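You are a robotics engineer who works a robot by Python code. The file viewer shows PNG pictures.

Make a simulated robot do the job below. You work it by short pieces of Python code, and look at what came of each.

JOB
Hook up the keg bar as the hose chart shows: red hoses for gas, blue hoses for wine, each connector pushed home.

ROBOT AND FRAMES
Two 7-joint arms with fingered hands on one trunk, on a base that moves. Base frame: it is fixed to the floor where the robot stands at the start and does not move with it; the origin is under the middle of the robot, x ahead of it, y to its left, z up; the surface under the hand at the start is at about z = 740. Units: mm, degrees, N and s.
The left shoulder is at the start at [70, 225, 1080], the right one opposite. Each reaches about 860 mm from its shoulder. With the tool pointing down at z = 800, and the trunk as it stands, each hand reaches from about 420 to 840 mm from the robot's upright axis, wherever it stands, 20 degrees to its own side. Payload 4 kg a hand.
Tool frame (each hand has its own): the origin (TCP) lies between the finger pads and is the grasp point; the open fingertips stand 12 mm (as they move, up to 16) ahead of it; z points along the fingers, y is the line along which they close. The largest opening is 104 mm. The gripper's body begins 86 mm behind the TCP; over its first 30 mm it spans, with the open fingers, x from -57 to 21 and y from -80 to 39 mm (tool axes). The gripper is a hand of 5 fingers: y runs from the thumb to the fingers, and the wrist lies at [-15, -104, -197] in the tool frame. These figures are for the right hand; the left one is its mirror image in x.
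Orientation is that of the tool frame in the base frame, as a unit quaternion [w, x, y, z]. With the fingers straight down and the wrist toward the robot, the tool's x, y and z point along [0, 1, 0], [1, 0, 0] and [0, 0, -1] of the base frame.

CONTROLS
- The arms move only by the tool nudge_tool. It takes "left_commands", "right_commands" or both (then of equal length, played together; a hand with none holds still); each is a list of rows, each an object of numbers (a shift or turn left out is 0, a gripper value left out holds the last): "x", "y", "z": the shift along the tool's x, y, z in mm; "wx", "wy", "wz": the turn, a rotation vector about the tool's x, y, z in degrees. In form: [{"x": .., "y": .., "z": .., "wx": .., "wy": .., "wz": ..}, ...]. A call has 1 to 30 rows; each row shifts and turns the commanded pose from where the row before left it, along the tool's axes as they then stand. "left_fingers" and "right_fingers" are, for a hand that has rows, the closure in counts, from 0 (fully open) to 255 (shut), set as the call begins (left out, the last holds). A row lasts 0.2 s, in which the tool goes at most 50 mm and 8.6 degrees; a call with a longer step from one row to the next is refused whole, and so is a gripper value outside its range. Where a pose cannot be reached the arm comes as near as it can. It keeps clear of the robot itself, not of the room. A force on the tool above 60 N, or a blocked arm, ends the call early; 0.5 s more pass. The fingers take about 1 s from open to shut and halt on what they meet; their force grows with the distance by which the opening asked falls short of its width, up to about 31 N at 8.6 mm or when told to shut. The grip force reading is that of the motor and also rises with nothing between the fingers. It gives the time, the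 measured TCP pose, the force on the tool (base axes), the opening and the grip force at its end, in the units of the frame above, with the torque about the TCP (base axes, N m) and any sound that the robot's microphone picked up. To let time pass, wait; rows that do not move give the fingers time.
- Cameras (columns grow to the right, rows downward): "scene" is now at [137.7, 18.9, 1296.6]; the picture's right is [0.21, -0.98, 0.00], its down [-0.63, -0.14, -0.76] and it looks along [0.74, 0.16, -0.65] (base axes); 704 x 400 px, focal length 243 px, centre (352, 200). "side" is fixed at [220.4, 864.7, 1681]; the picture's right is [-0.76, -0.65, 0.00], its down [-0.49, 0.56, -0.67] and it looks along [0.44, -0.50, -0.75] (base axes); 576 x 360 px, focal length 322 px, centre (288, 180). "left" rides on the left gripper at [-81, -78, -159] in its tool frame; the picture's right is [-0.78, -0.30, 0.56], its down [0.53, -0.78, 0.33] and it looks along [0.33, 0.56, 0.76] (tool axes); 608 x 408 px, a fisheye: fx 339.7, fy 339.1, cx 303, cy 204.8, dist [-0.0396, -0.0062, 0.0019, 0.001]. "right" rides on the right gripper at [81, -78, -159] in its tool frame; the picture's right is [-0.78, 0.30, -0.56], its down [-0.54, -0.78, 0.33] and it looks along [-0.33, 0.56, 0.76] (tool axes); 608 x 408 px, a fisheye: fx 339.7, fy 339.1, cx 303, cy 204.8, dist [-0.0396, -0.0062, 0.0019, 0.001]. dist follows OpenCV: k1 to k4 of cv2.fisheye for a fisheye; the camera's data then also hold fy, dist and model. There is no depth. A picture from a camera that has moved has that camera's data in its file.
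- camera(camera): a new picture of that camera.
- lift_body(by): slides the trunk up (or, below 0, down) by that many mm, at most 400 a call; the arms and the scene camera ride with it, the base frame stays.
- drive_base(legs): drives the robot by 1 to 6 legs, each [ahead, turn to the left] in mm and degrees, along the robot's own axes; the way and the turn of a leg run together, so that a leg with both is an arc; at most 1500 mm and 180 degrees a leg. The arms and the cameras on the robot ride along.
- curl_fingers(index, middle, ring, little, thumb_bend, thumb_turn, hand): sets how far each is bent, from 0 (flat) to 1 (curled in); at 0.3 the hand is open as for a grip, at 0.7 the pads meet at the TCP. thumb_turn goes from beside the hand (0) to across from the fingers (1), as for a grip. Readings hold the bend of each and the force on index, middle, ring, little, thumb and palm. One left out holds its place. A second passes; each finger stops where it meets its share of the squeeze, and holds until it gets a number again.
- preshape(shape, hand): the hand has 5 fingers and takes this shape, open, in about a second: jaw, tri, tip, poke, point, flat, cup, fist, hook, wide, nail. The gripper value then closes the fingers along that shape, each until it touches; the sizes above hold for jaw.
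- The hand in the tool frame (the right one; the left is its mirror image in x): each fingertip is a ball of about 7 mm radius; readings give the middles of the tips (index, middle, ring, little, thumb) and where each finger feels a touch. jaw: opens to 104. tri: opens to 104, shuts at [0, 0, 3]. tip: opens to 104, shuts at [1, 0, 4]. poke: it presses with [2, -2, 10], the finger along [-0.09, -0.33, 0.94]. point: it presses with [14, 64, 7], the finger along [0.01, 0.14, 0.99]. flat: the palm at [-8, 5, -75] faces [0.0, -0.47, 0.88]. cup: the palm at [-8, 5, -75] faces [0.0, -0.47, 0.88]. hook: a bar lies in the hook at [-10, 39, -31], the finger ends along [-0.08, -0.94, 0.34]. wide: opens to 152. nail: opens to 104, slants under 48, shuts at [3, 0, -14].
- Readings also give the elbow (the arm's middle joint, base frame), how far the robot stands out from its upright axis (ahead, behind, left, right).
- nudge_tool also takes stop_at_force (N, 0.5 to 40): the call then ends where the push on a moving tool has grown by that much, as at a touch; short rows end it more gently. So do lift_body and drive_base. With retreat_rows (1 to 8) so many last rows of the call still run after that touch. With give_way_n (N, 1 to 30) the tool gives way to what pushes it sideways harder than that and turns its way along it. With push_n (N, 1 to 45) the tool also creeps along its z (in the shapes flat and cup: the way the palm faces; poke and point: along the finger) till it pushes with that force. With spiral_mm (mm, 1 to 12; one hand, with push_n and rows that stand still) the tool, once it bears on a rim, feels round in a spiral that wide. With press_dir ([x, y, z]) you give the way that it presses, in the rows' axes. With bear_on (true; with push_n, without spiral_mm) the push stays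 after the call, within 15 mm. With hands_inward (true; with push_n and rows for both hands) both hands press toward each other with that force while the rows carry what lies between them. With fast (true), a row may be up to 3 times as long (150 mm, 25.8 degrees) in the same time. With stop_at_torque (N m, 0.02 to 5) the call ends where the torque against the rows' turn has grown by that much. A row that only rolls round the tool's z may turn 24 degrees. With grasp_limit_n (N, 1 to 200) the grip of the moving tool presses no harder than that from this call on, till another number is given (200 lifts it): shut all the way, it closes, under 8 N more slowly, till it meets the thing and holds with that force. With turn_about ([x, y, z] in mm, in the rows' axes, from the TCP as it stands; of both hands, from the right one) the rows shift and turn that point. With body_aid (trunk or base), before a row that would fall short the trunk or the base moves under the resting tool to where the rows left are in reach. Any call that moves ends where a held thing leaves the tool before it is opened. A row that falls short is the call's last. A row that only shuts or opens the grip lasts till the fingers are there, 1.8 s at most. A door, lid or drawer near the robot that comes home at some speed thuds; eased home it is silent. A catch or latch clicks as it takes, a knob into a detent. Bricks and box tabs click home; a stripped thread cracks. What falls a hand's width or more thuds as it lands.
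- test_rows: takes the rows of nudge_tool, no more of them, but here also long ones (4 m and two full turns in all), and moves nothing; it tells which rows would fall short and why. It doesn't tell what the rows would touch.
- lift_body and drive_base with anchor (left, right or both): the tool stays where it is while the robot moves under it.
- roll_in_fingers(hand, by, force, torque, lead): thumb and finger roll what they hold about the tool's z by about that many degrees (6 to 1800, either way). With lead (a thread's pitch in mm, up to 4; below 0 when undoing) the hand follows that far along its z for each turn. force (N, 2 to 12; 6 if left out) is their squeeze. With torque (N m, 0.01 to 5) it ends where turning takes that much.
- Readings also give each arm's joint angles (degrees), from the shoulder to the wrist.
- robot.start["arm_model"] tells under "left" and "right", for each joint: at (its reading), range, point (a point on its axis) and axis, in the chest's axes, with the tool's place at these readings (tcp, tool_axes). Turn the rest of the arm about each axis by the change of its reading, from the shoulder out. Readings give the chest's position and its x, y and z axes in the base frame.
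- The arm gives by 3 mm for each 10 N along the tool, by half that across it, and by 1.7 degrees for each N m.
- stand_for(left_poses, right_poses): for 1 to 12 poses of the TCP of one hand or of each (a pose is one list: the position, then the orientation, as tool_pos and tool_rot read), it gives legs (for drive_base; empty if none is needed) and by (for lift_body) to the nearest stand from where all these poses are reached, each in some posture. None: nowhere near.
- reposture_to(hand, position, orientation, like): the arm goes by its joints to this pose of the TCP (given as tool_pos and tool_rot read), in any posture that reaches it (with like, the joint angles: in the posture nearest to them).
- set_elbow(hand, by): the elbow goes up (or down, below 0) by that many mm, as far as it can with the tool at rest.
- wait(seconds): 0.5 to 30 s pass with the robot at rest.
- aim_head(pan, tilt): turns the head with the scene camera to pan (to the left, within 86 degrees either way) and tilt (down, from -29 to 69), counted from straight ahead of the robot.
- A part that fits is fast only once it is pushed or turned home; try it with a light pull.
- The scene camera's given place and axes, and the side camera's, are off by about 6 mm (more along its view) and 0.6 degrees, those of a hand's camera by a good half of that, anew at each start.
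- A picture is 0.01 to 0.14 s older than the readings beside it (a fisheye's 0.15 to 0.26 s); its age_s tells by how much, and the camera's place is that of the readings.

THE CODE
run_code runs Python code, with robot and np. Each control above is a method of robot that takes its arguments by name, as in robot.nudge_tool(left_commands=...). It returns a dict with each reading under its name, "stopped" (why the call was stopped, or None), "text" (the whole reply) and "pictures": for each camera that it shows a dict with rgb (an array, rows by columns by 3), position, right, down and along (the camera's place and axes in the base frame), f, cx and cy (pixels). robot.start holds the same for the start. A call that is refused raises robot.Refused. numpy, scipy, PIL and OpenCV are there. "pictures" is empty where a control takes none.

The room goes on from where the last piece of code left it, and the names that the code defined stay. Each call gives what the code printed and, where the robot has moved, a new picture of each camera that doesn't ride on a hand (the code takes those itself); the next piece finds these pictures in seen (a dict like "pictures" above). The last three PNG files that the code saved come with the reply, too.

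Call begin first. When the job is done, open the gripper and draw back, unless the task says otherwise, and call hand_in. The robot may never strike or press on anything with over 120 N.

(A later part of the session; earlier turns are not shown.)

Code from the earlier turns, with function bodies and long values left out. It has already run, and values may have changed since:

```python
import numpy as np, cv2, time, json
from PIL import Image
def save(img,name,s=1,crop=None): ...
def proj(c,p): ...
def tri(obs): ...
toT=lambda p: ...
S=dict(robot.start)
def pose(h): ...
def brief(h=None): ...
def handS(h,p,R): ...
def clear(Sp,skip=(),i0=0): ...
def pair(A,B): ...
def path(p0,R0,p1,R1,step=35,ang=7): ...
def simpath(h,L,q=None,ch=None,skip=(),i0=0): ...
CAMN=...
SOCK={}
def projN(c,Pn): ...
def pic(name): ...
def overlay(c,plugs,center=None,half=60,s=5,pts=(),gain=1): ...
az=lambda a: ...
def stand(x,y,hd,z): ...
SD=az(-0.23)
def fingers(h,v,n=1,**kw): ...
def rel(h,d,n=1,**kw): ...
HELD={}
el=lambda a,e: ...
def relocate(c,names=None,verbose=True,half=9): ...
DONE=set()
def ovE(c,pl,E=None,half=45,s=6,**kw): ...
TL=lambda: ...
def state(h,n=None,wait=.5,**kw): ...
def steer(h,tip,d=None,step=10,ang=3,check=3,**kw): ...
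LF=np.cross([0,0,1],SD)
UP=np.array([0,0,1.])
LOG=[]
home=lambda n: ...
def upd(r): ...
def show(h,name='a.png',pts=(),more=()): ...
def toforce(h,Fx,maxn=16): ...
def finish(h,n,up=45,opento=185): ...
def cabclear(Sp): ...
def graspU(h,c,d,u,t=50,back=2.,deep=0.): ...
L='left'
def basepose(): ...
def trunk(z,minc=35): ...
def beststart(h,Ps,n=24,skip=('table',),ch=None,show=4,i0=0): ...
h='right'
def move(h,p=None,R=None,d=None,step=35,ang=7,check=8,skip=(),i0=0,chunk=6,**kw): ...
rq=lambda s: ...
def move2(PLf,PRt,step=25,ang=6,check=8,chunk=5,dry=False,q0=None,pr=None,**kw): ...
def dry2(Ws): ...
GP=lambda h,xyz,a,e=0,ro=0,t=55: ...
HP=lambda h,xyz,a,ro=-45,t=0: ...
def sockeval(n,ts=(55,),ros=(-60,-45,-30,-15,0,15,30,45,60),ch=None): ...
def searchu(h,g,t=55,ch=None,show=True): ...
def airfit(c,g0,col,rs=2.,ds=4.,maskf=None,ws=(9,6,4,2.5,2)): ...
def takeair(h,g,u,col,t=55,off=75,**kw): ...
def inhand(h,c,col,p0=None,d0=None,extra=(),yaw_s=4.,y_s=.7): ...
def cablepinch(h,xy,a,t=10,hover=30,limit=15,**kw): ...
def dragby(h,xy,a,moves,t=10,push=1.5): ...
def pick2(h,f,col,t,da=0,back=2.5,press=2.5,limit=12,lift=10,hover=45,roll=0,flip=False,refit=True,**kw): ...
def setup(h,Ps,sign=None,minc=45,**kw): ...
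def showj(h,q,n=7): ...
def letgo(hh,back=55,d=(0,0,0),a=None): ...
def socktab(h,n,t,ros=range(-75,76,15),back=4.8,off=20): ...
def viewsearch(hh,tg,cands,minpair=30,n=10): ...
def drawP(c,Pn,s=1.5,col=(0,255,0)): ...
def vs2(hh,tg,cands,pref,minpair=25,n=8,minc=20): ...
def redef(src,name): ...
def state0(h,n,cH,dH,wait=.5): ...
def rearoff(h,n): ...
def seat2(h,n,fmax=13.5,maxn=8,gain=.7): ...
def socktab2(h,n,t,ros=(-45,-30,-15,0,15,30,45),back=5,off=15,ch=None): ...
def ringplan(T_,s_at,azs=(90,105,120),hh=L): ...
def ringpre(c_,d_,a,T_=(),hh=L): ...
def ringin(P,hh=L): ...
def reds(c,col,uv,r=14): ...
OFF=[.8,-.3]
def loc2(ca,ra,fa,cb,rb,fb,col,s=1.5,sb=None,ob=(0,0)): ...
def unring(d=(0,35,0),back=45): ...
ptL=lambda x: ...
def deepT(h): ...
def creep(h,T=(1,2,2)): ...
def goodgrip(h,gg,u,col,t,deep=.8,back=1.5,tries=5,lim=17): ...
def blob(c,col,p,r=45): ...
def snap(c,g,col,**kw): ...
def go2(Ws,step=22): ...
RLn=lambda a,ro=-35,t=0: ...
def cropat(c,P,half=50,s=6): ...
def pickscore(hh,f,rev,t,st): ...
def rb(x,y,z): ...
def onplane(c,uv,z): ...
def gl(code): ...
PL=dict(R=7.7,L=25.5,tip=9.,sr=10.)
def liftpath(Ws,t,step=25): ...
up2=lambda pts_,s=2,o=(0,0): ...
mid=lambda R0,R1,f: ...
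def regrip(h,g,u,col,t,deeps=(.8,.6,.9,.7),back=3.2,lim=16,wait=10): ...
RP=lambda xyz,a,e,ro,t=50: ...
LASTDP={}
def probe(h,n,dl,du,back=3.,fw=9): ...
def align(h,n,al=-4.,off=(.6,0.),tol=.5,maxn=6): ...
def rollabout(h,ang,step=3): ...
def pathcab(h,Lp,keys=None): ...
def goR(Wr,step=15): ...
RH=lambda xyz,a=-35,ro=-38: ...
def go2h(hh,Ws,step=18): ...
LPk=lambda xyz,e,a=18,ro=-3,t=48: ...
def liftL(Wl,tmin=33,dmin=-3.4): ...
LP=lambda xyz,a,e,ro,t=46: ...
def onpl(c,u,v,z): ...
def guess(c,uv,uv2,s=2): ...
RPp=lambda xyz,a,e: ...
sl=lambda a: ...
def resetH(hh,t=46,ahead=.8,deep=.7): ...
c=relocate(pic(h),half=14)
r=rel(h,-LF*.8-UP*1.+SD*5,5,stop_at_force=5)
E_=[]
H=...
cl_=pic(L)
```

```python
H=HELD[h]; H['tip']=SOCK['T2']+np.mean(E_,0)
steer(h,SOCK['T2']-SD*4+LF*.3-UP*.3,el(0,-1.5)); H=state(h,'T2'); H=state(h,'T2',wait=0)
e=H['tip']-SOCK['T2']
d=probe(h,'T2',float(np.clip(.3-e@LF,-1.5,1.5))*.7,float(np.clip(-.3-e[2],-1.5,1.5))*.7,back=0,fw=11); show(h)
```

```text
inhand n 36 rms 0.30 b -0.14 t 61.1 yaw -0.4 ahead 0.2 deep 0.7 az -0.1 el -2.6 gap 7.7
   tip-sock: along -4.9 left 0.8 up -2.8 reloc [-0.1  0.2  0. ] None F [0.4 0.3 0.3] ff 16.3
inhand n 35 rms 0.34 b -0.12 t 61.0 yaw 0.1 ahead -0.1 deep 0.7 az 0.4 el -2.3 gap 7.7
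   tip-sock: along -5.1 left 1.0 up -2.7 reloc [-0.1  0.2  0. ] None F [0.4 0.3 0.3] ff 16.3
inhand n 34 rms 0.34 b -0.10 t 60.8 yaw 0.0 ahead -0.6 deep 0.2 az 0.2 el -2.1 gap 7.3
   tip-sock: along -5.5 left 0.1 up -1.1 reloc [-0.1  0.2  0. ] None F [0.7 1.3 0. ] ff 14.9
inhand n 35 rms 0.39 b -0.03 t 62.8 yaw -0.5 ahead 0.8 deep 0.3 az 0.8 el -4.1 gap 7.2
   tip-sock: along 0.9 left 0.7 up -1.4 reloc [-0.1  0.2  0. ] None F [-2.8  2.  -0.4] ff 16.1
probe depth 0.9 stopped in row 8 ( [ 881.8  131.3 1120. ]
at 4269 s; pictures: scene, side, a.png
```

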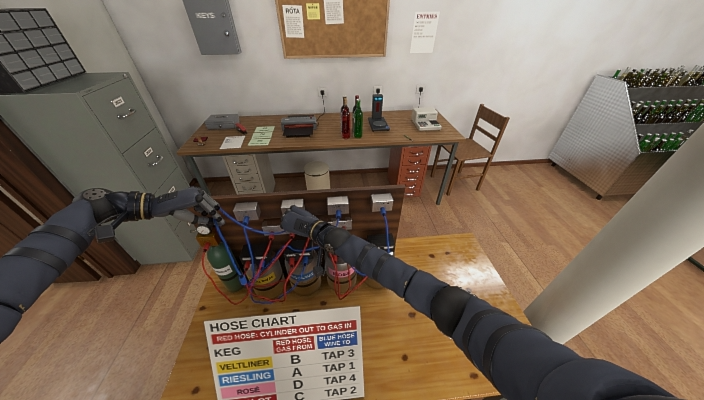

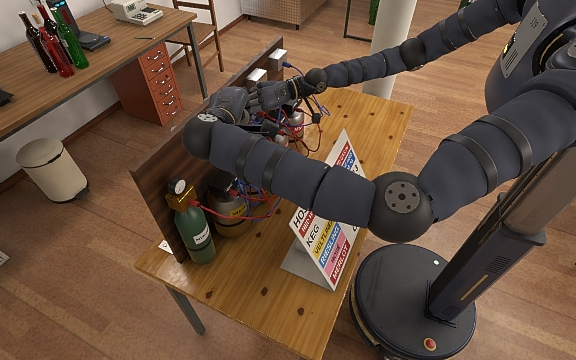

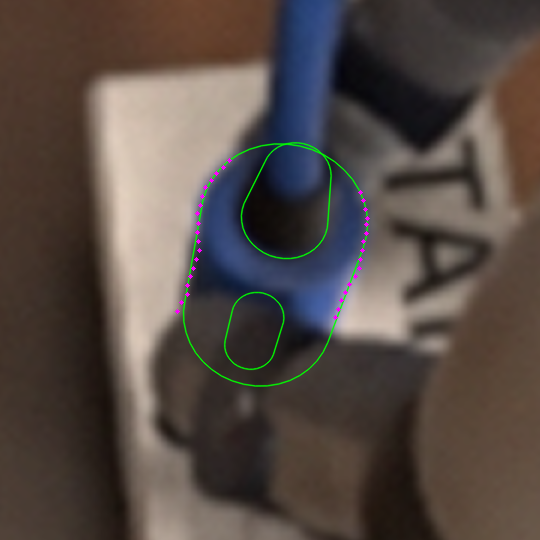

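```python
rel(h,-SD*7,2); H=state(h,'T2')
res=[]
for xyz in [(770,285,1235),(780,290,1180),(790,300,1200),(760,290,1160)]:
  for a in (0,12,25,40):
    for ro in (-32,-45,-20):
      P=HP(L,xyz,a,ro,-8); cp_=P[0]+P[1]@CAMN[L][0]; C=P[1]@CAMN[L][1]; v=C.T@(SOCK['T2']-cp_); d=np.linalg.norm(v); th=np.arccos(v[2]/d); uv=np.array([303,205])+340*th*v[:2]/np.linalg.norm(v[:2])
      res.append((xyz,a,ro,uv.round(),round(d),((SOCK['T2']-cp_)/d).round(2)))
for r_ in res: 
    if r_[3][1]<200 and r_[3][0]>300: print(r_)
```

```text
inhand n 33 rms 0.33 b 0.17 t 59.2 yaw 0.8 ahead 1.6 deep -0.2 az 0.2 el -0.3 gap 7.1
   tip-sock: along -3.3 left -0.0 up 1.1 reloc [-0.1  0.2  0. ] None F [ 0.4  0.6 -0.2] ff 15.1
((770, 285, 1235), 40, -20, array([330., 199.]), 423, array([ 0.6, -0.5, -0.6]))
((780, 290, 1180), 40, -32, array([335., 196.]), 398, array([ 0.7, -0.6, -0.4]))
((780, 290, 1180), 40, -20, array([315., 164.]), 390, array([ 0.7, -0.6, -0.5]))
((790, 300, 1200), 40, -20, array([334., 169.]), 400, array([ 0.6, -0.6, -0.5]))
((760, 290, 1160), 40, -32, array([315., 185.]), 404, array([ 0.7, -0.6, -0.4]))
at 4271 s; pictures: scene, side
```

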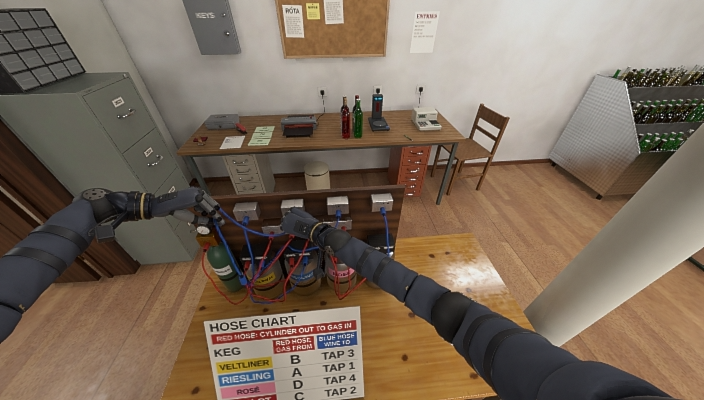

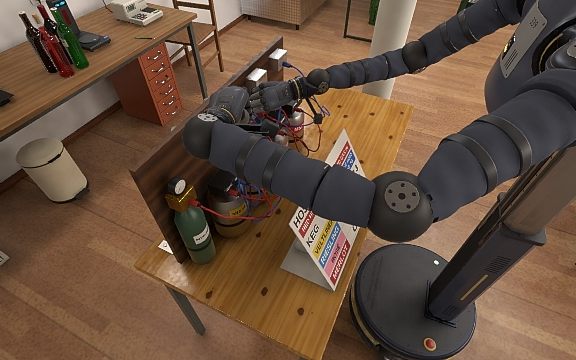

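```python
rel(h,-SD*8,2); rel(h,UP*30,4); upd(robot.wait(seconds=.7))
for i in range(2): c=relocate(pic(h),half=14); print(c['dp'],c.get('used'))
H=state(h,'T2',wait=0); save(overlay(c,[(H['p'],H['dw'])],half=70,s=6,pts=[SOCK['T2']]),'b.png')
```

```text
reloc right ['T2'] [ 0.1 -0.2  1.2] [-0. -0. -0.] rms 0.02
[ 0.1 -0.2  1.2 -0.  -0.  -0. ] ['T2']
reloc right ['T2'] [0.1 0.  1.2] [-0. -0. -0.] rms 0.02
[ 0.1  0.   1.2 -0.  -0.  -0. ] ['T2']
inhand n 34 rms 0.41 b -0.12 t 58.0 yaw 0.8 ahead 0.6 deep 0.5 az -0.4 el 0.8 gap 7.5
   tip-sock: along -12.7 left -0.3 up 31.8 reloc [ 0.1 -0.2  1.2] ['T2'] F [0.6 0.  0.1] ff 15.7
at 4277 s; pictures: scene, side, b.png
```

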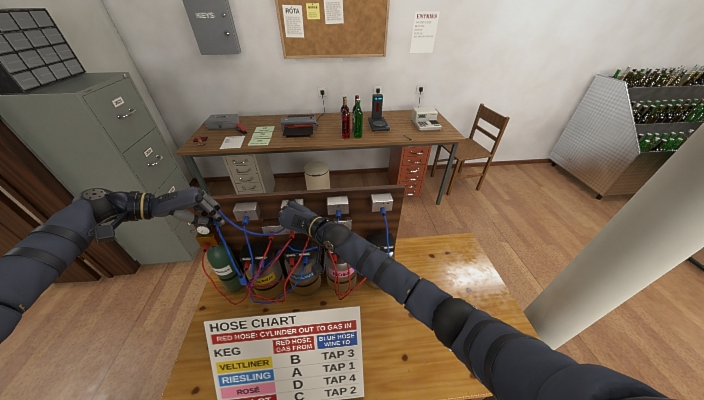

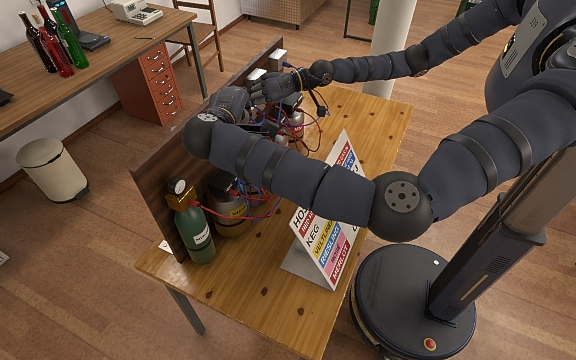

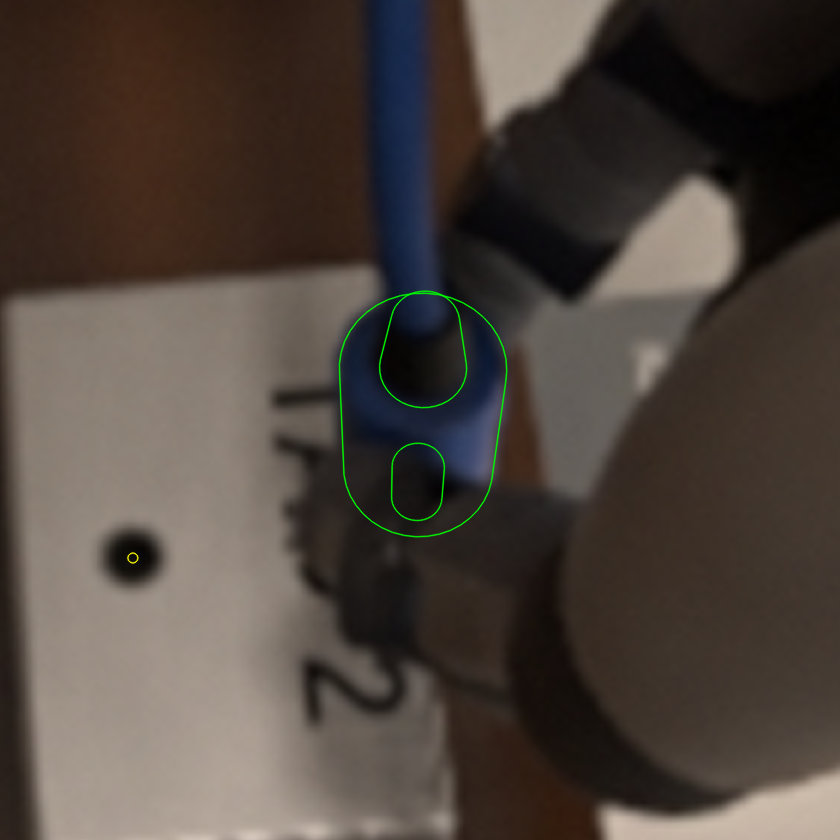

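```python
LASTDP[h]=np.array([.1,-.1,1.2,0,0,0])
H=state(h,'T2',wait=0); steer(h,SOCK['T2']-SD*6+LF*1.5+UP*.5,SD); H=state(h,'T2'); H=state(h,'T2',wait=0)
```

```text
inhand n 34 rms 0.21 b -0.20 t 55.9 yaw 0.9 ahead 0.8 deep 1.1 az -1.3 el 2.7 gap 7.5
   tip-sock: along -12.6 left -1.1 up 33.0 reloc [ 0.1 -0.2  1.2] ['T2'] F [0.6 0.  0.1] ff 15.7
inhand n 36 rms 0.30 b 0.12 t 57.2 yaw -0.4 ahead 2.6 deep 0.5 az -1.0 el -1.8 gap 7.8
   tip-sock: along -5.1 left 1.8 up 0.0 reloc [ 0.1 -0.1  1.2] None F [ 0.8  0.3 -0.2] ff 15.8
inhand n 36 rms 0.24 b -0.06 t 56.8 yaw -0.4 ahead 1.9 deep 0.6 az -1.2 el -1.4 gap 7.8
   tip-sock: along -5.8 left 2.0 up 0.3 reloc [ 0.1 -0.1  1.2] None F [ 0.8  0.3 -0.2] ff 15.8
at 4282 s; pictures: scene, side
```

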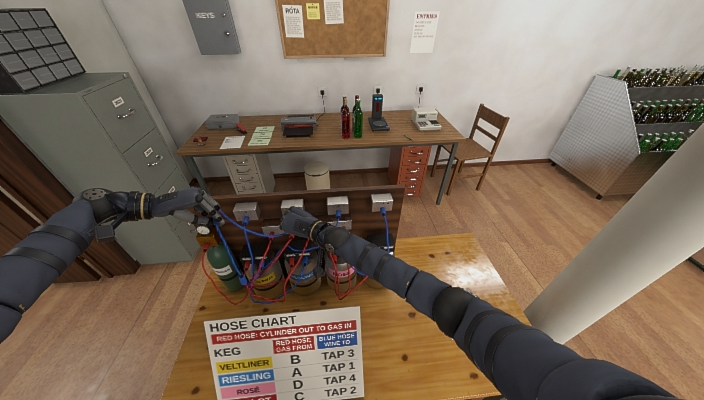

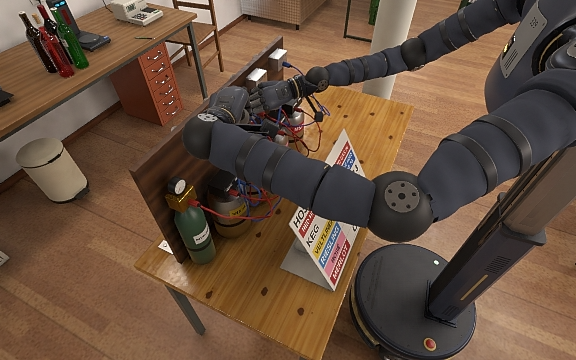

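```python
r=rel(h,SD*13,13,stop_at_force=4); print((r['stopped'] or '')[:20],toT(S['right_force']),S['right_finger forces'])
H=state(h,'T2',wait=1); print(pose(h)[0]); show(h)
```

```text
stopped in row 12 (r [-1.1  0.3  0.6] [15.4, 0.0, 0.1, 0.1, 15.4, 0.0]
inhand n 36 rms 0.29 b -0.04 t 56.4 yaw 2.2 ahead 1.3 deep 0.4 az 1.1 el 0.1 gap 7.4
   tip-sock: along 2.1 left 3.3 up 1.2 reloc [ 0.1 -0.1  1.2] None F [-0.4  0.4  0. ] ff 15.1
[ 882.7  132.7 1120.2]
at 4289 s; pictures: scene, side, a.png
```

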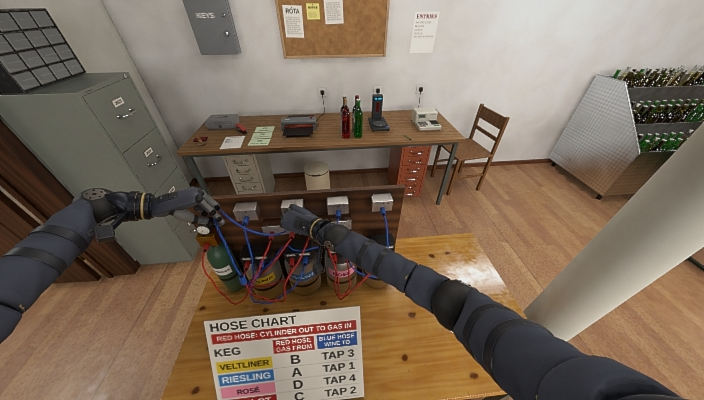

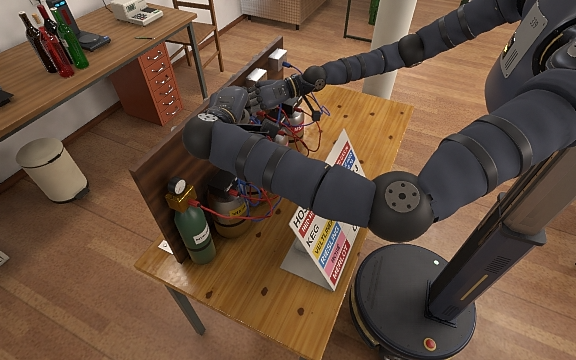

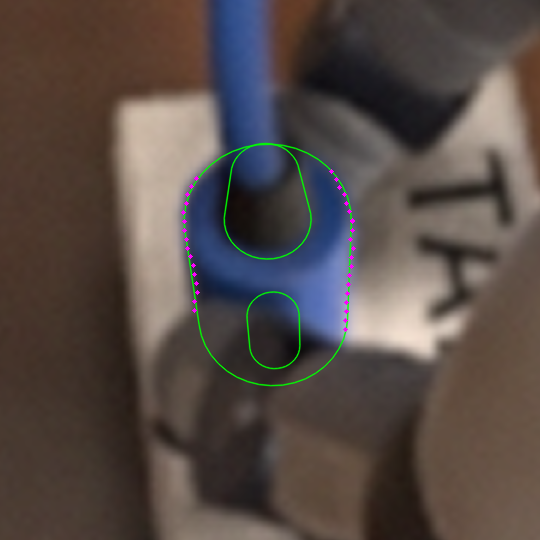

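```python
rel(h,SD*4,4); H=state(h,'T2'); H=state(h,'T2',wait=0); print(pose(h)[0],rearoff(h,'T2')); show(h)
```

```text
inhand n 36 rms 0.28 b -0.07 t 55.2 yaw -0.5 ahead 0.2 deep 0.1 az -1.9 el 0.0 gap 7.5
   tip-sock: along 2.0 left 2.2 up 1.2 reloc [ 0.1 -0.1  1.2] None F [-5.7 -0.9  0.1] ff 15.4
inhand n 35 rms 0.20 b -0.08 t 55.5 yaw 1.5 ahead -0.3 deep 0.2 az 0.0 el 0.6 gap 7.5
   tip-sock: along 1.5 left 2.8 up 1.5 reloc [ 0.1 -0.1  1.2] None F [-5.7 -0.9  0.1] ff 15.4
[ 884.3  133.8 1120.9] (np.float64(2.6413495255625414), np.float64(1.1475116310339217), np.float64(1.4674095587680753))
at 4291 s; pictures: scene, side, a.png
```

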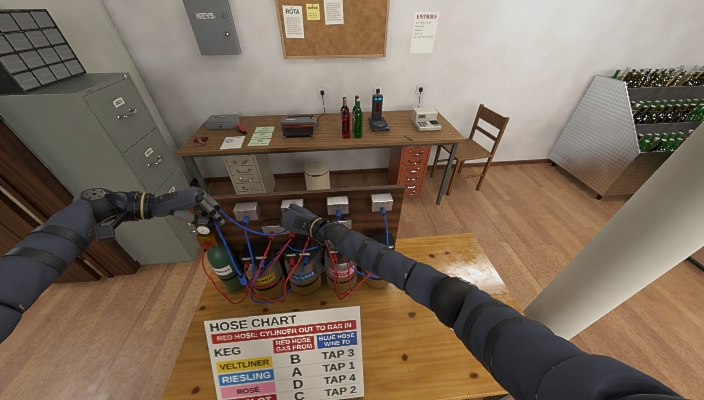

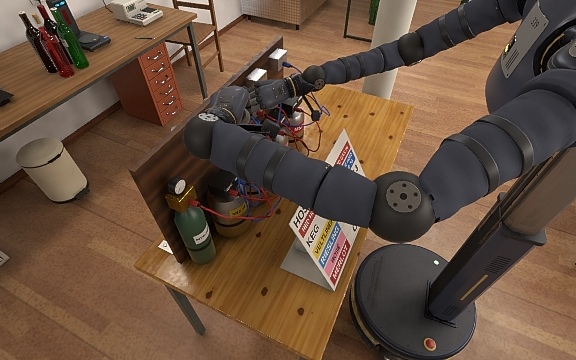

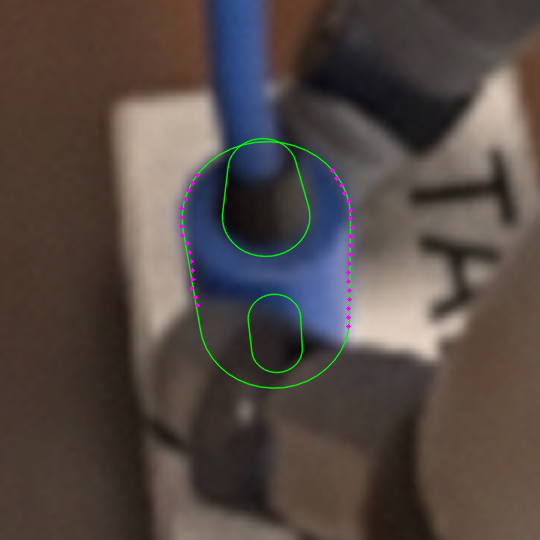

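```python
print(PL,TL(),type(LOG),len(LOG),LOG[-1] if isinstance(LOG,list) else None)
rel(h,-SD*2,2); upd(robot.wait(seconds=.7)); print(toT(S['right_force']))
for d_ in (UP*2.5,-UP*2.5,-UP*2.5,UP*2.5):
    rel(h,d_,2); H=state(h,'T2',wait=.7)
```

```text
{'R': 7.7, 'L': 25.5, 'tip': 9.0, 'sr': 10.0} 21.75 <class 'list'> 26 (4034.8, ['heard: snap'])
[-2.8 -0.7  0.2]
inhand n 34 rms 0.40 b -0.10 t 58.1 yaw 1.3 ahead 0.4 deep 0.5 az 0.9 el -1.9 gap 7.1
   tip-sock: along 1.2 left 2.8 up 1.1 reloc [ 0.1 -0.1  1.2] None F [-3.   0.3 -0.1] ff 14.6
inhand n 34 rms 0.18 b -0.04 t 56.1 yaw 2.2 ahead 0.3 deep 0.6 az 0.9 el 0.5 gap 7.2
   tip-sock: along 1.2 left 3.4 up 1.3 reloc [ 0.1 -0.1  1.2] None F [-2.8  0.1  0.7] ff 15.2
inhand n 36 rms 0.23 b -0.37 t 53.2 yaw 3.8 ahead -0.5 deep 0.9 az 1.1 el 3.7 gap 7.2
   tip-sock: along 0.3 left 2.8 up 0.7 reloc [ 0.1 -0.1  1.2] None F [-2.4  0.3  2.7] ff 15.7
inhand n 35 rms 0.19 b -0.15 t 55.6 yaw 3.2 ahead -0.2 deep 0.7 az 1.5 el 1.2 gap 7.2
   tip-sock: along 0.8 left 3.4 up 1.1 reloc [ 0.1 -0.1  1.2] None F [-3.   0.2  0.1] ff 15.4
at 4298 s; pictures: scene, side
```

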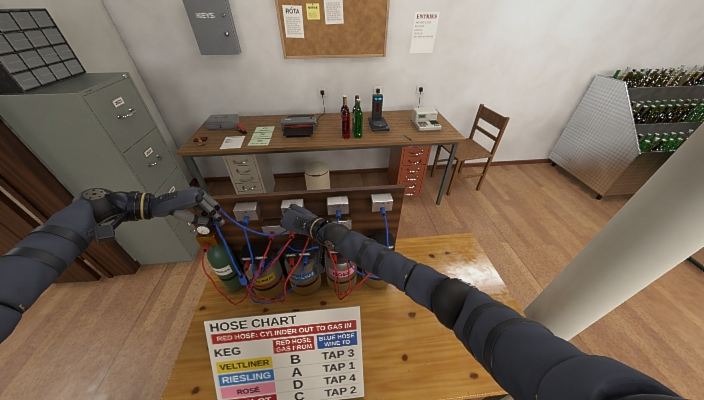

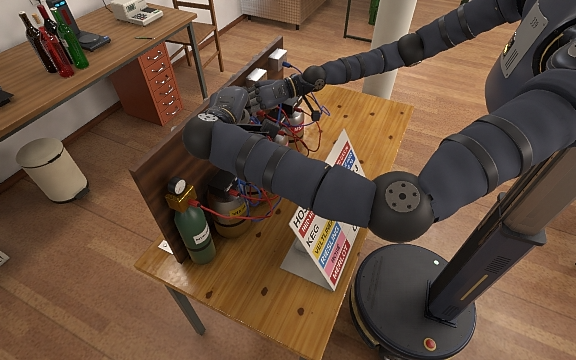

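```python
ok=seat2(h,'T2',lo=2.7,uo=1.1); print('snapped',ok); show(h)
```

```text
rear left -0.4 up -0.7 depth 0.8 fw 3.5
inhand n 36 rms 0.24 b -0.00 t 54.8 yaw 0.5 ahead 0.2 deep 1.1 az -1.1 el 0.7 gap 7.6
   tip-sock: along 2.1 left 2.0 up 0.5 reloc [ 0.1 -0.1  1.2] None F [-7.2 -0.1  0.8] ff 15.5
   rear left -0.2 up -1.1 depth 2.1 fw 3.1
inhand n 38 rms 0.30 b -0.09 t 54.1 yaw 2.1 ahead -0.4 deep 1.0 az 0.1 el 1.8 gap 7.9
   tip-sock: along 2.3 left 3.4 up 0.2 reloc [ 0.1 -0.1  1.2] None F [-11.5  -2.3   0.3] ff 15.7
   rear left 0.5 up -2.0 depth 2.3 fw 1.3
inhand n 38 rms 0.22 b -0.12 t 55.5 yaw -0.2 ahead 0.1 deep 0.9 az -1.2 el -0.5 gap 7.9
   tip-sock: along 3.0 left 2.7 up 1.1 reloc [ 0.1 -0.1  1.2] None F [-13.3  -2.1   0.6] ff 15.8
   rear left 0.6 up 0.3 depth 3.0 fw 0.7
inhand n 35 rms 0.16 b -0.15 t 55.6 yaw 1.6 ahead -0.1 deep 0.3 az 0.4 el 0.1 gap 7.9
   tip-sock: along 3.4 left 3.8 up 1.1 reloc [ 0.1 -0.1  1.2] None F [-13.4  -1.9   0.2] ff 16.0
   rear left 0.7 up -0.1 depth 3.4 fw 1.0
inhand n 35 rms 0.24 b 0.00 t 57.7 yaw 4.4 ahead -0.5 deep 0.5 az 3.8 el -0.6 gap 7.4
   tip-sock: along 3.3 left 4.5 up 1.4 reloc [ 0.1 -0.1  1.2] None F [-14.2  -0.3  -1.3] ff 16.4
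   rear left -0.6 up 0.6 depth 3.4 fw 0.8
inhand n 35 rms 0.22 b -0.11 t 57.5 yaw 5.3 ahead -1.0 deep 0.7 az 4.5 el -0.0 gap 7.5
   tip-sock: along 3.2 left 5.3 up 1.2 reloc [ 0.1 -0.1  1.2] None F [-15.   -1.9  -0.8] ff 16.0
   rear left -0.2 up 0.1 depth 3.3 fw 0.7
inhand n 35 rms 0.29 b -0.01 t 56.7 yaw 1.8 ahead -0.1 deep 0.7 az 1.0 el -0.8 gap 7.5
   tip-sock: along 4.8 left 4.0 up 1.1 reloc [ 0.1 -0.1  1.2] None F [-16.4  -2.1  -0.5] ff 16.2
   rear left 0.5 up 0.5 depth 4.8 fw 0.3
inhand n 35 rms 0.24 b -0.05 t 57.5 yaw 6.1 ahead -1.3 deep 0.7 az 5.3 el 0.4 gap 7.5
   tip-sock: along 3.4 left 5.9 up 1.7 reloc [ 0.1 -0.1  1.2] None F [-17.8  -1.2  -0.3] ff 16.2
snapped False
at 4308 s; pictures: scene, side, a.png
```

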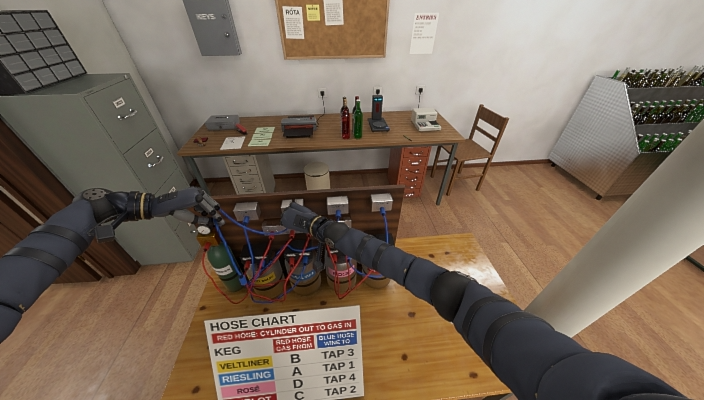

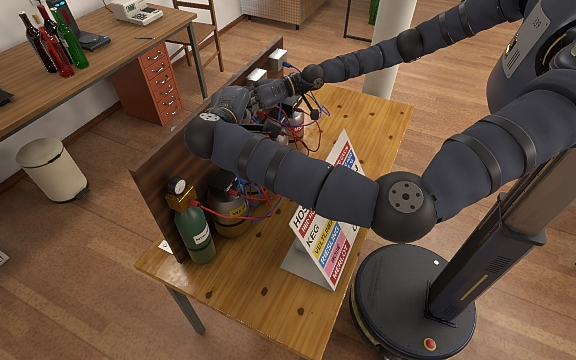

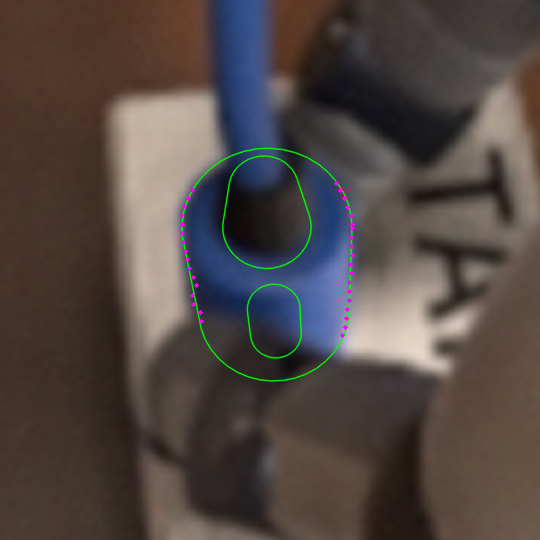

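```python
cup=c; cload=relocate(pic(h),verbose=False)
print(toforce(h,-2) if False else '')
rel(h,-SD*7,4); H=state(h,'T2'); H=state(h,'T2',wait=0); cnow=H['cam']; print(pose(h)[0])
def face(cc,n,half=40,res=8):
    ys=np.linspace(half,-half,2*half*res); zs=np.linspace(half,-half,2*half*res); Y,Z=np.meshgrid(ys,zs)
    P=SOCK[n]+Y[...,None]*LF+Z[...,None]*UP; uv=np.array(projN(cc,P.reshape(-1,3))).reshape(len(zs),len(ys),2).astype(np.float32)
    return cv2.remap(cc['rgb'],uv[...,0],uv[...,1],cv2.INTER_CUBIC)
ims=[face(x,'T2') for x in (cup,cnow,cload)]
for im in ims:
    for k in range(0,640,80): cv2.line(im,(k,0),(k,639),(0,255,0),1); cv2.line(im,(0,k),(639,k),(0,255,0),1)
save(np.hstack(ims),'a.png')
```

```text
inhand n 35 rms 0.29 b -0.13 t 57.8 yaw 4.6 ahead -0.7 deep 0.7 az 3.9 el -0.5 gap 7.9
   tip-sock: along 3.3 left 3.2 up 1.2 reloc [ 0.1 -0.1  1.2] None F [-7.1 -0.2 -1.1] ff 16.3
inhand n 36 rms 0.33 b -0.07 t 57.2 yaw 2.2 ahead 0.2 deep 0.7 az 1.5 el -1.0 gap 7.9
   tip-sock: along 4.2 left 2.3 up 1.0 reloc [ 0.1 -0.1  1.2] None F [-7.1 -0.2 -1.1] ff 16.3
[ 886.3  132.6 1121. ]
at 4309 s; pictures: scene, side, a.png
```

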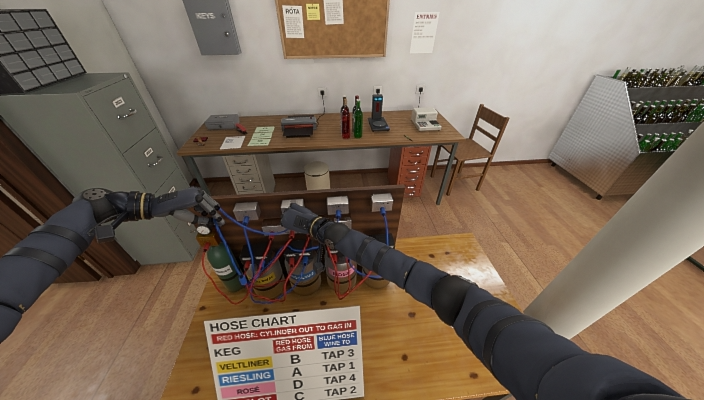

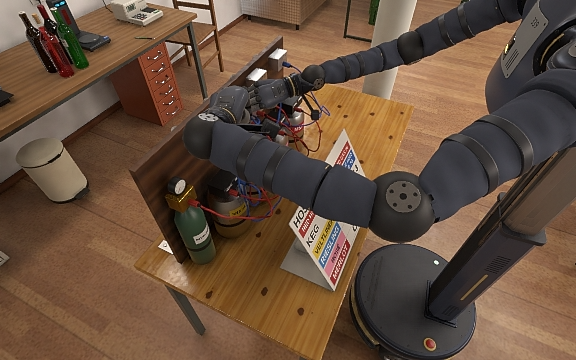

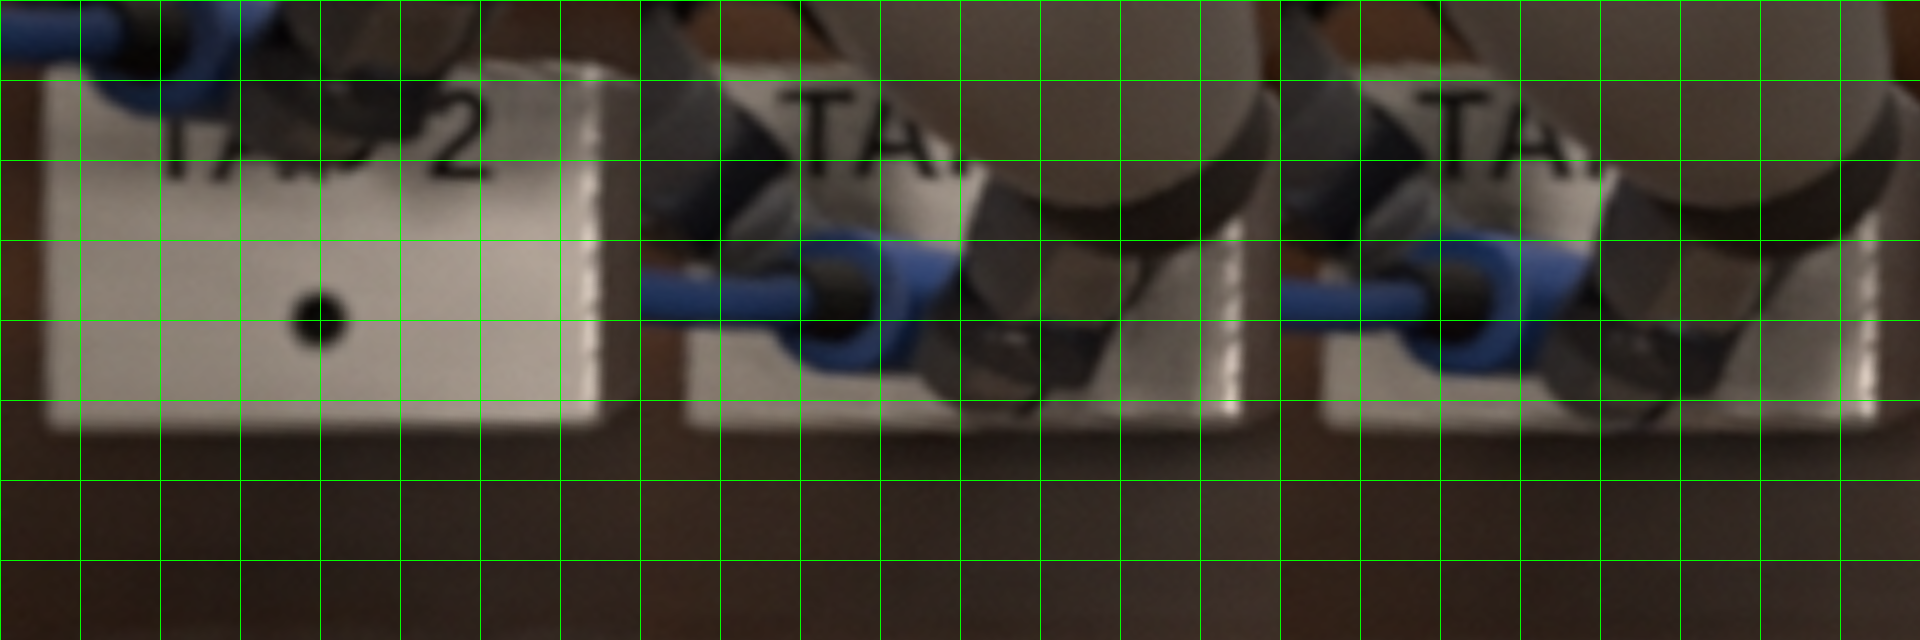

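```python
ok=seat2(h,'T2',lo=1.0,uo=0.,maxn=6); print('snapped',ok,pose(h)[0]); show(h)
```

```text
rear left 0.2 up 1.6 depth 4.2 fw 2.9
inhand n 36 rms 0.33 b -0.00 t 55.3 yaw 3.1 ahead 0.1 deep 0.9 az 1.6 el 1.1 gap 7.9
   tip-sock: along 4.5 left 2.3 up 0.5 reloc [ 0.1 -0.1  1.2] None F [-11.   -0.7   0.1] ff 16.8
   rear left 0.2 up -0.2 depth 4.6 fw 1.4
  >> 4311.8 ['heard: snap']
inhand n 36 rms 0.33 b -0.01 t 57.3 yaw 3.4 ahead -0.1 deep 0.6 az 2.8 el -0.5 gap 7.9
   tip-sock: along 7.3 left 3.0 up 0.6 reloc [ 0.1 -0.1  1.2] None F [-9.1 -0.9 -0.8] ff 16.5
snapped True [ 889.3  133.3 1120.5]
at 4312 s; pictures: scene, side, a.png
```

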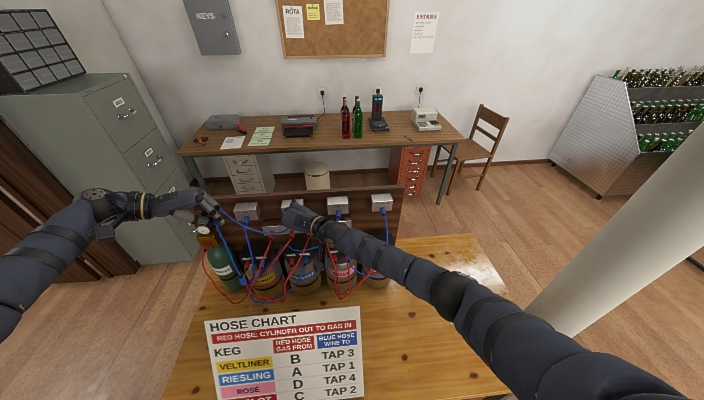

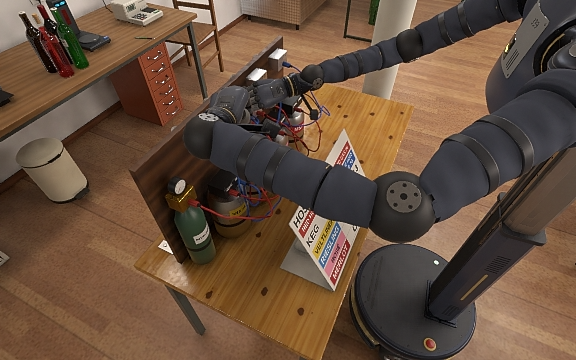

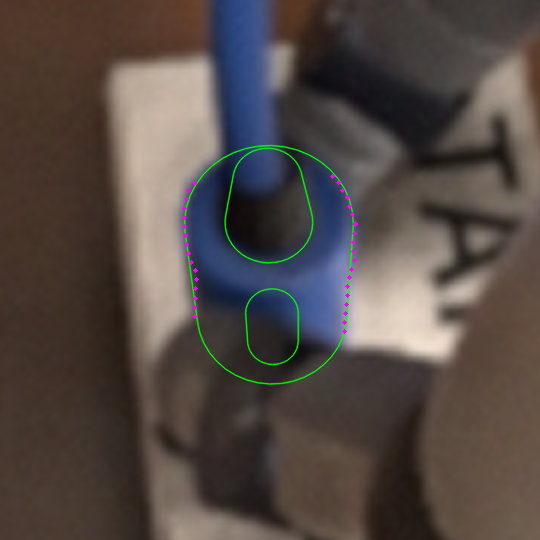

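```python
finish(h,'T2',up=45,opento=195); print(len(DONE))
p,R=pose(h); move(h,p+np.array([-25,-50,50]),R)
c=relocate(pic(h)); save(overlay(c,[home('T2')],half=50,s=8),'a.png')
cl_=pic(L); Image.fromarray(cl_['rgb']).resize((1216,816),Image.LANCZOS).save('b.png'); brief()
```

```text
inhand n 33 rms 0.33 b -0.09 t 58.1 yaw 3.2 ahead -0.7 deep 0.4 az 2.8 el -1.0 gap 6.6
   tip-sock: along 6.1 left 2.5 up 0.4 reloc [ 0.1 -0.1  1.2] None F [2.9 1.2 0.8] ff 15.4
pull test [ 2.4  1.  -0.4] 6.1
17
left p [ 770.6  283.3 1234.4] F [0.  0.1 0. ] gap 0.1 ff [0.0, 0.0, 0.0, 0.0, 0.1, 0.0] q [62, 47, -56, 62, 135, -70, -73] el [ 417.  479. 1342.]
right p [ 838.2   82.8 1216.8] F [ 0.2 -0.4  0.3] gap 25.3 ff [0.0, 0.1, 0.0, 0.0, 0.0, 0.1] q [37, 16, -42, 91, 35, -28, -47] el [ 473. -273. 1198.]
at 4322 s; pictures: scene, side, a.png, b.png
```

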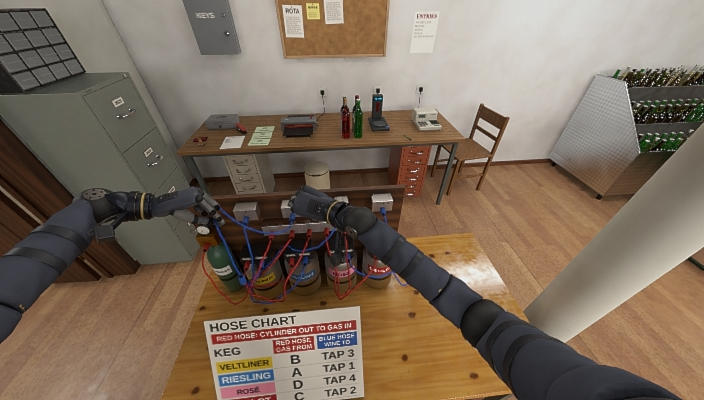

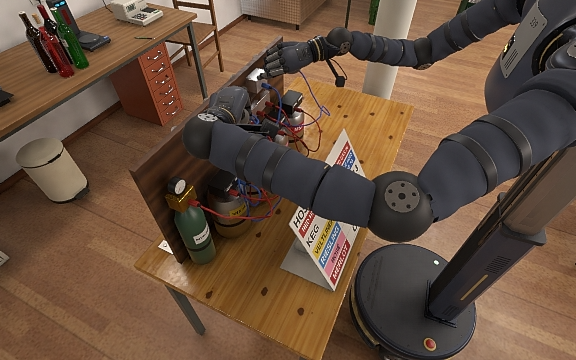

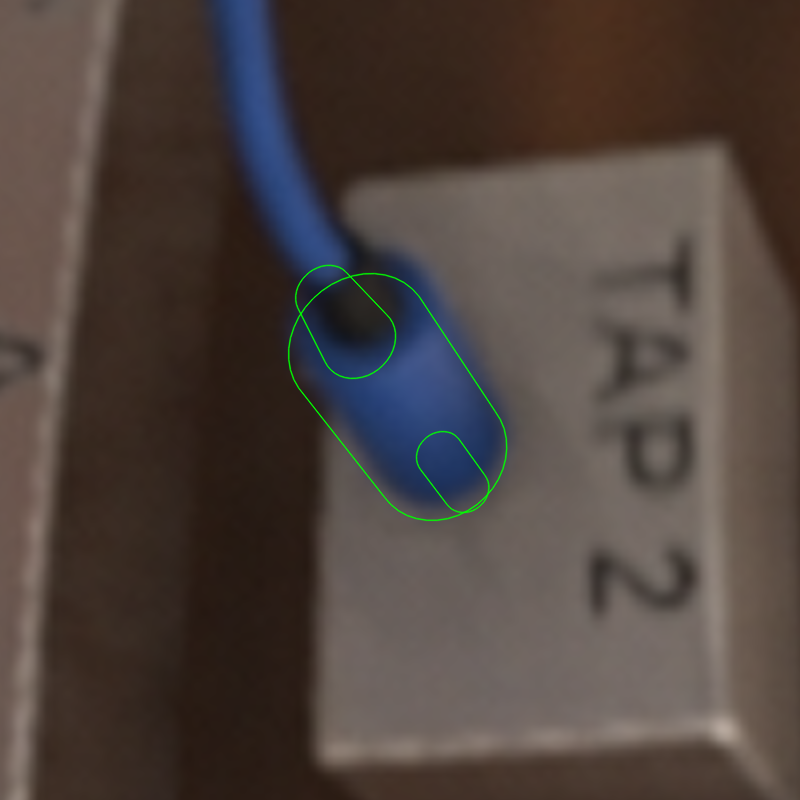

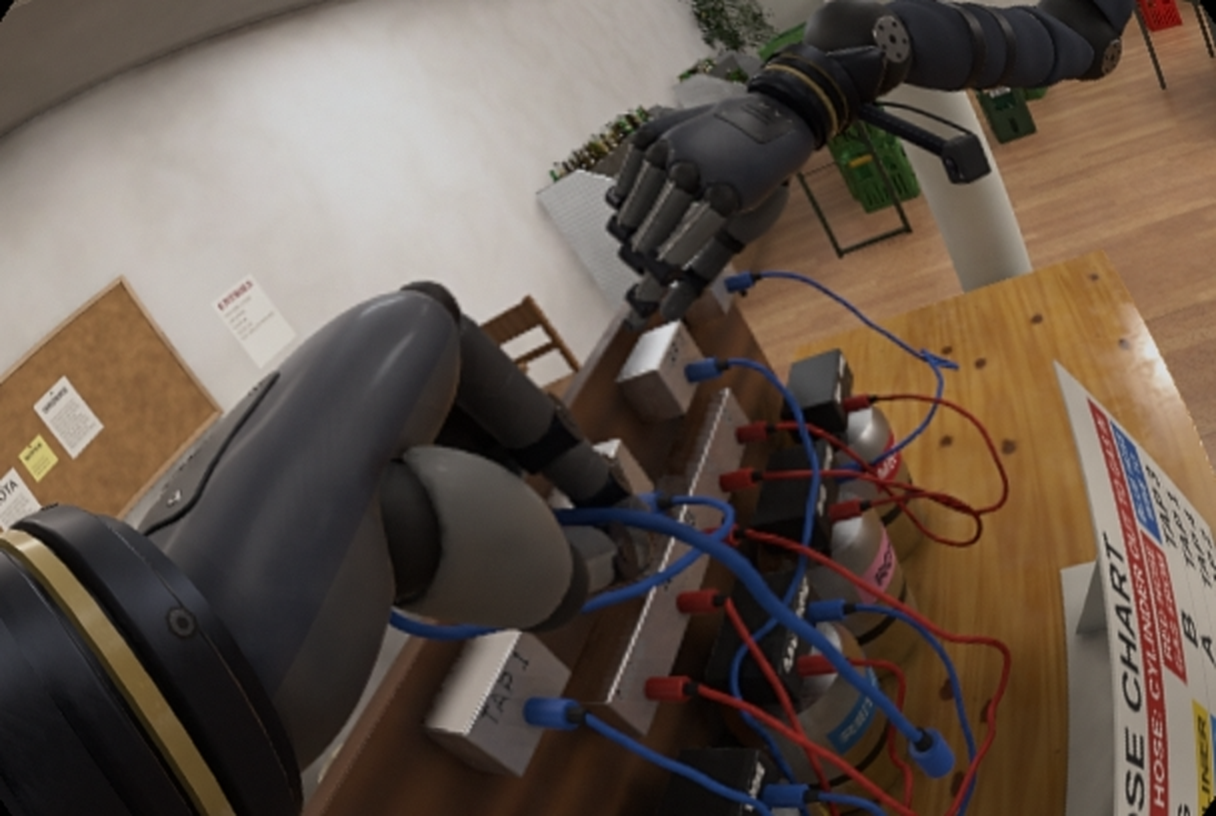

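```python
x,y,hd,z=basepose(); chz=stand(x,y,hd,1370)
gp=np.array([678,-78,1080.]); u=az(-70); G=graspU(h,gp,(0,0,-1.),u,t=44)
Ps=[(G[0]+u*170+UP*70,G[1]),(G[0]+u*70,G[1]),G,RP((700,-170,1075),10,-65,-55,44),RP((745,-240,1040),10,-35,-50,44),RP((790,-235,990),0,-8,-47,44),RP((812,-195,985),0,0,-45,44),RP((838,-193,961),0,0,-45,44)]
out=beststart(h,Ps,ch=chz,show=5)
for P in Ps: print(P[0].round(),np.round(P[1][:,2],2),clear(handS(h,*P)),sorted(cabclear(handS(h,*P)).items(),key=lambda a:a[1])[0])
PLs=[pose(L),HP(L,(760,100,1335),25,-32,-8)]
print(simpath(L,path(*PLs[0],*PLs[1])))
q=None
PLs=[HP(L,(760,100,1275),25,-32,-8),HP(L,(740,-70,1270),25,-32,-8),HP(L,(730,-110,1170),30,-32,-8),HP(L,(740,-135,1070),40,-32,-8)]
q=simpath(L,path(*pose(L),*HP(L,(760,100,1335),25,-32,-8)))['q']
for a,b in zip(PLs,PLs[1:]):
    s=simpath(L,path(*a,*b),q=q,ch=chz); q=s['q']; print(s['ok'],s['margin'],s['clear'],q.round(),sorted(cabclear(handS(L,*b)).items(),key=lambda a:a[1])[0],pair(handS(L,*b),handS(h,*Ps[-1])))
```

```text
0.4 [ 38.  64. -35.  89. 114. -58.   3.] (0.8, 'heads', 0) mg 32 self 121 [  26.   25.  -11.   47.  130.  -63. -140.] 
0.3 [ 30.  55. -17.  89. 102. -68.   7.] (0.8, 'heads', 0) mg 35 self 106 [  25.   21.   -0.   47.  117.  -67. -137.] 
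0.3 [ 59.  71. -65.  89. 129. -49.  -4.] (0.8, 'heads', 0) mg 10 self 144 [  29.   32.  -30.   47.  150.  -58. -147.] 
0.2 [  30.   25.   17.   89.   70. -100.    5.] (0.7, 'heads', 0) mg 18 self 46 [  27.   11.   24.   47.   92.  -78. -134.] 
0.2 [ 27.  35.   7.  89.  81. -90.   7.] (0.7, 'heads', 0) mg 29 self 74 [  26.   14.   16.   47.  100.  -74. -135.] 
[ 737. -240. 1154.] [-0.2  0.7 -0.7] (117.0, 'plugs', 2) ('b3', (110, 0))
[ 703. -146. 1084.] [-0.2  0.7 -0.7] (107.3, 'plugs', 4) ('b3', (61, 7))
[ 679.  -80. 1084.] [-0.2  0.7 -0.7] (77.9, 'chart', 1) ('b3', (84, 7))
[ 699. -172. 1081.] [-0.2  0.6 -0.8] (102.7, 'plugs', 7) ('b3', (65, 7))
[ 742. -243. 1044.] [ 0.2  0.6 -0.8] (106.2, 'heads', 0) ('b3', (62, 0))
[ 785. -237.  992.] [ 0.6  0.5 -0.6] (49.0, 'heads', 0) ('b3', (37, 2))
[ 807. -197.  987.] [ 0.7  0.5 -0.5] (26.8, 'heads', 0) ('b3', (1, 3))
[ 833. -195.  963.] [ 0.7  0.5 -0.5] (0.7, 'heads', 0) ('b3', (12, 4))
{'ok': True, 'clear': (150.4, 'plugs', 1), 'self': 204, 'pair': 45, 'margin': 30, 'q': array([ 73.3,  40.3, -63.9,  85.2, 122.5, -49.3, -42. ])}
True 45 (179.6, 'plugs', 1) [ 82.  24. -77.  88. 106. -33. -18.] ('b1', (184, 1)) 269.29032149488893
True 43 (133.3, 'plugs', 7) [ 78.  20. -90.  89.  84. -16.   2.] ('b3', (131, 0)) 166.09239225809438
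True 36 (97.3, 'plugs', 6) [ 58.  13. -81.  83.  40. -20.  28.] ('b3', (56, 0)) 69.95923567382061
at 4322 s; pictures: none, as the robot has not moved
```

```python
dz=basepose()[3]-1370; print(dz)
p,R=pose(h); P1=(np.array([770,-120,1260.]),R); P2=(Ps[0][0]+[0,-20,dz],Ps[0][1])
s=simpath(h,path(p,R,*P1)+path(*P1,*P2)); print(s)
move(h,*P1); move(h,*P2); fingers(h,170,1)
move(L,*HP(L,(760,100,1275+dz),25,-32,-8),step=15); trunk(1370)
r=move(L,*HP(L,(740,-70,1270),25,-32,-8),step=12,stop_at_force=3); print(r['stopped']); brief()
upd(robot.wait(seconds=14)); c=pic(h); cl_=pic(L)
g0=(gp,np.array([0,0,-1.]))
g=airfit(c,snap(c,g0,'b'),'b',rs=3,ds=15,ws=(8,6,4,3,2.5,2)); print(g[:3],len(g[3]))
gl=airfit(cl_,snap(cl_,g,'b'),'b',rs=3,ds=15,ws=(8,6,4,3,2.5,2)); print(gl[:3],len(gl[3]))
print(tri([(c,*proj(c,g[0])),(cl_,*proj(cl_,gl[0]))]))
save(np.hstack([ovE(c,g[:2],g[3],half=70,s=4),ovE(cl_,gl[:2],gl[3],half=35,s=8)]),'a.png')
Image.fromarray(c['rgb']).resize((1216,816),Image.LANCZOS).save('b.png')
```

```text
73.20000000000005
{'ok': True, 'clear': (92.8, 'taps', 1), 'self': 114, 'pair': 169, 'margin': 28, 'q': array([ 34.2,  62.5, -27.7,  86.6, 112.3, -62.6,   1.5])}
off [-3.  -2.5  1.1] 0.3
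chest 1371.0 None
None
left p [ 738.6  -72.  1270.2] F [-0.8  0.1 -1. ] gap 0.1 ff [0.0, 0.1, 0.1, 0.0, 0.0, 0.1] q [81, 24, -76, 89, 104, -33, -17] el [ 521.  370. 1329.]
right p [ 733.6 -263.6 1154.1] F [ 0.2 -0.7  0.4] gap 34.1 ff [0.0, 0.0, 0.0, 0.0, 0.1, 0.0] q [33, 63, -27, 87, 112, -63, 2] el [ 383. -497. 1249.]
(array([ 693.1,  -83.6, 1074.9]), array([-0.1, -0. , -1. ]), 0.16259389910573555) 42
(array([ 692. ,  -95. , 1080.2]), array([-0.1, -0.1, -1. ]), 0.13818949240234132) 36
(array([ 691.9,  -93.2, 1083.8]), [0.8, 0.8])
at 4360 s; pictures: scene, side, a.png, b.png
```

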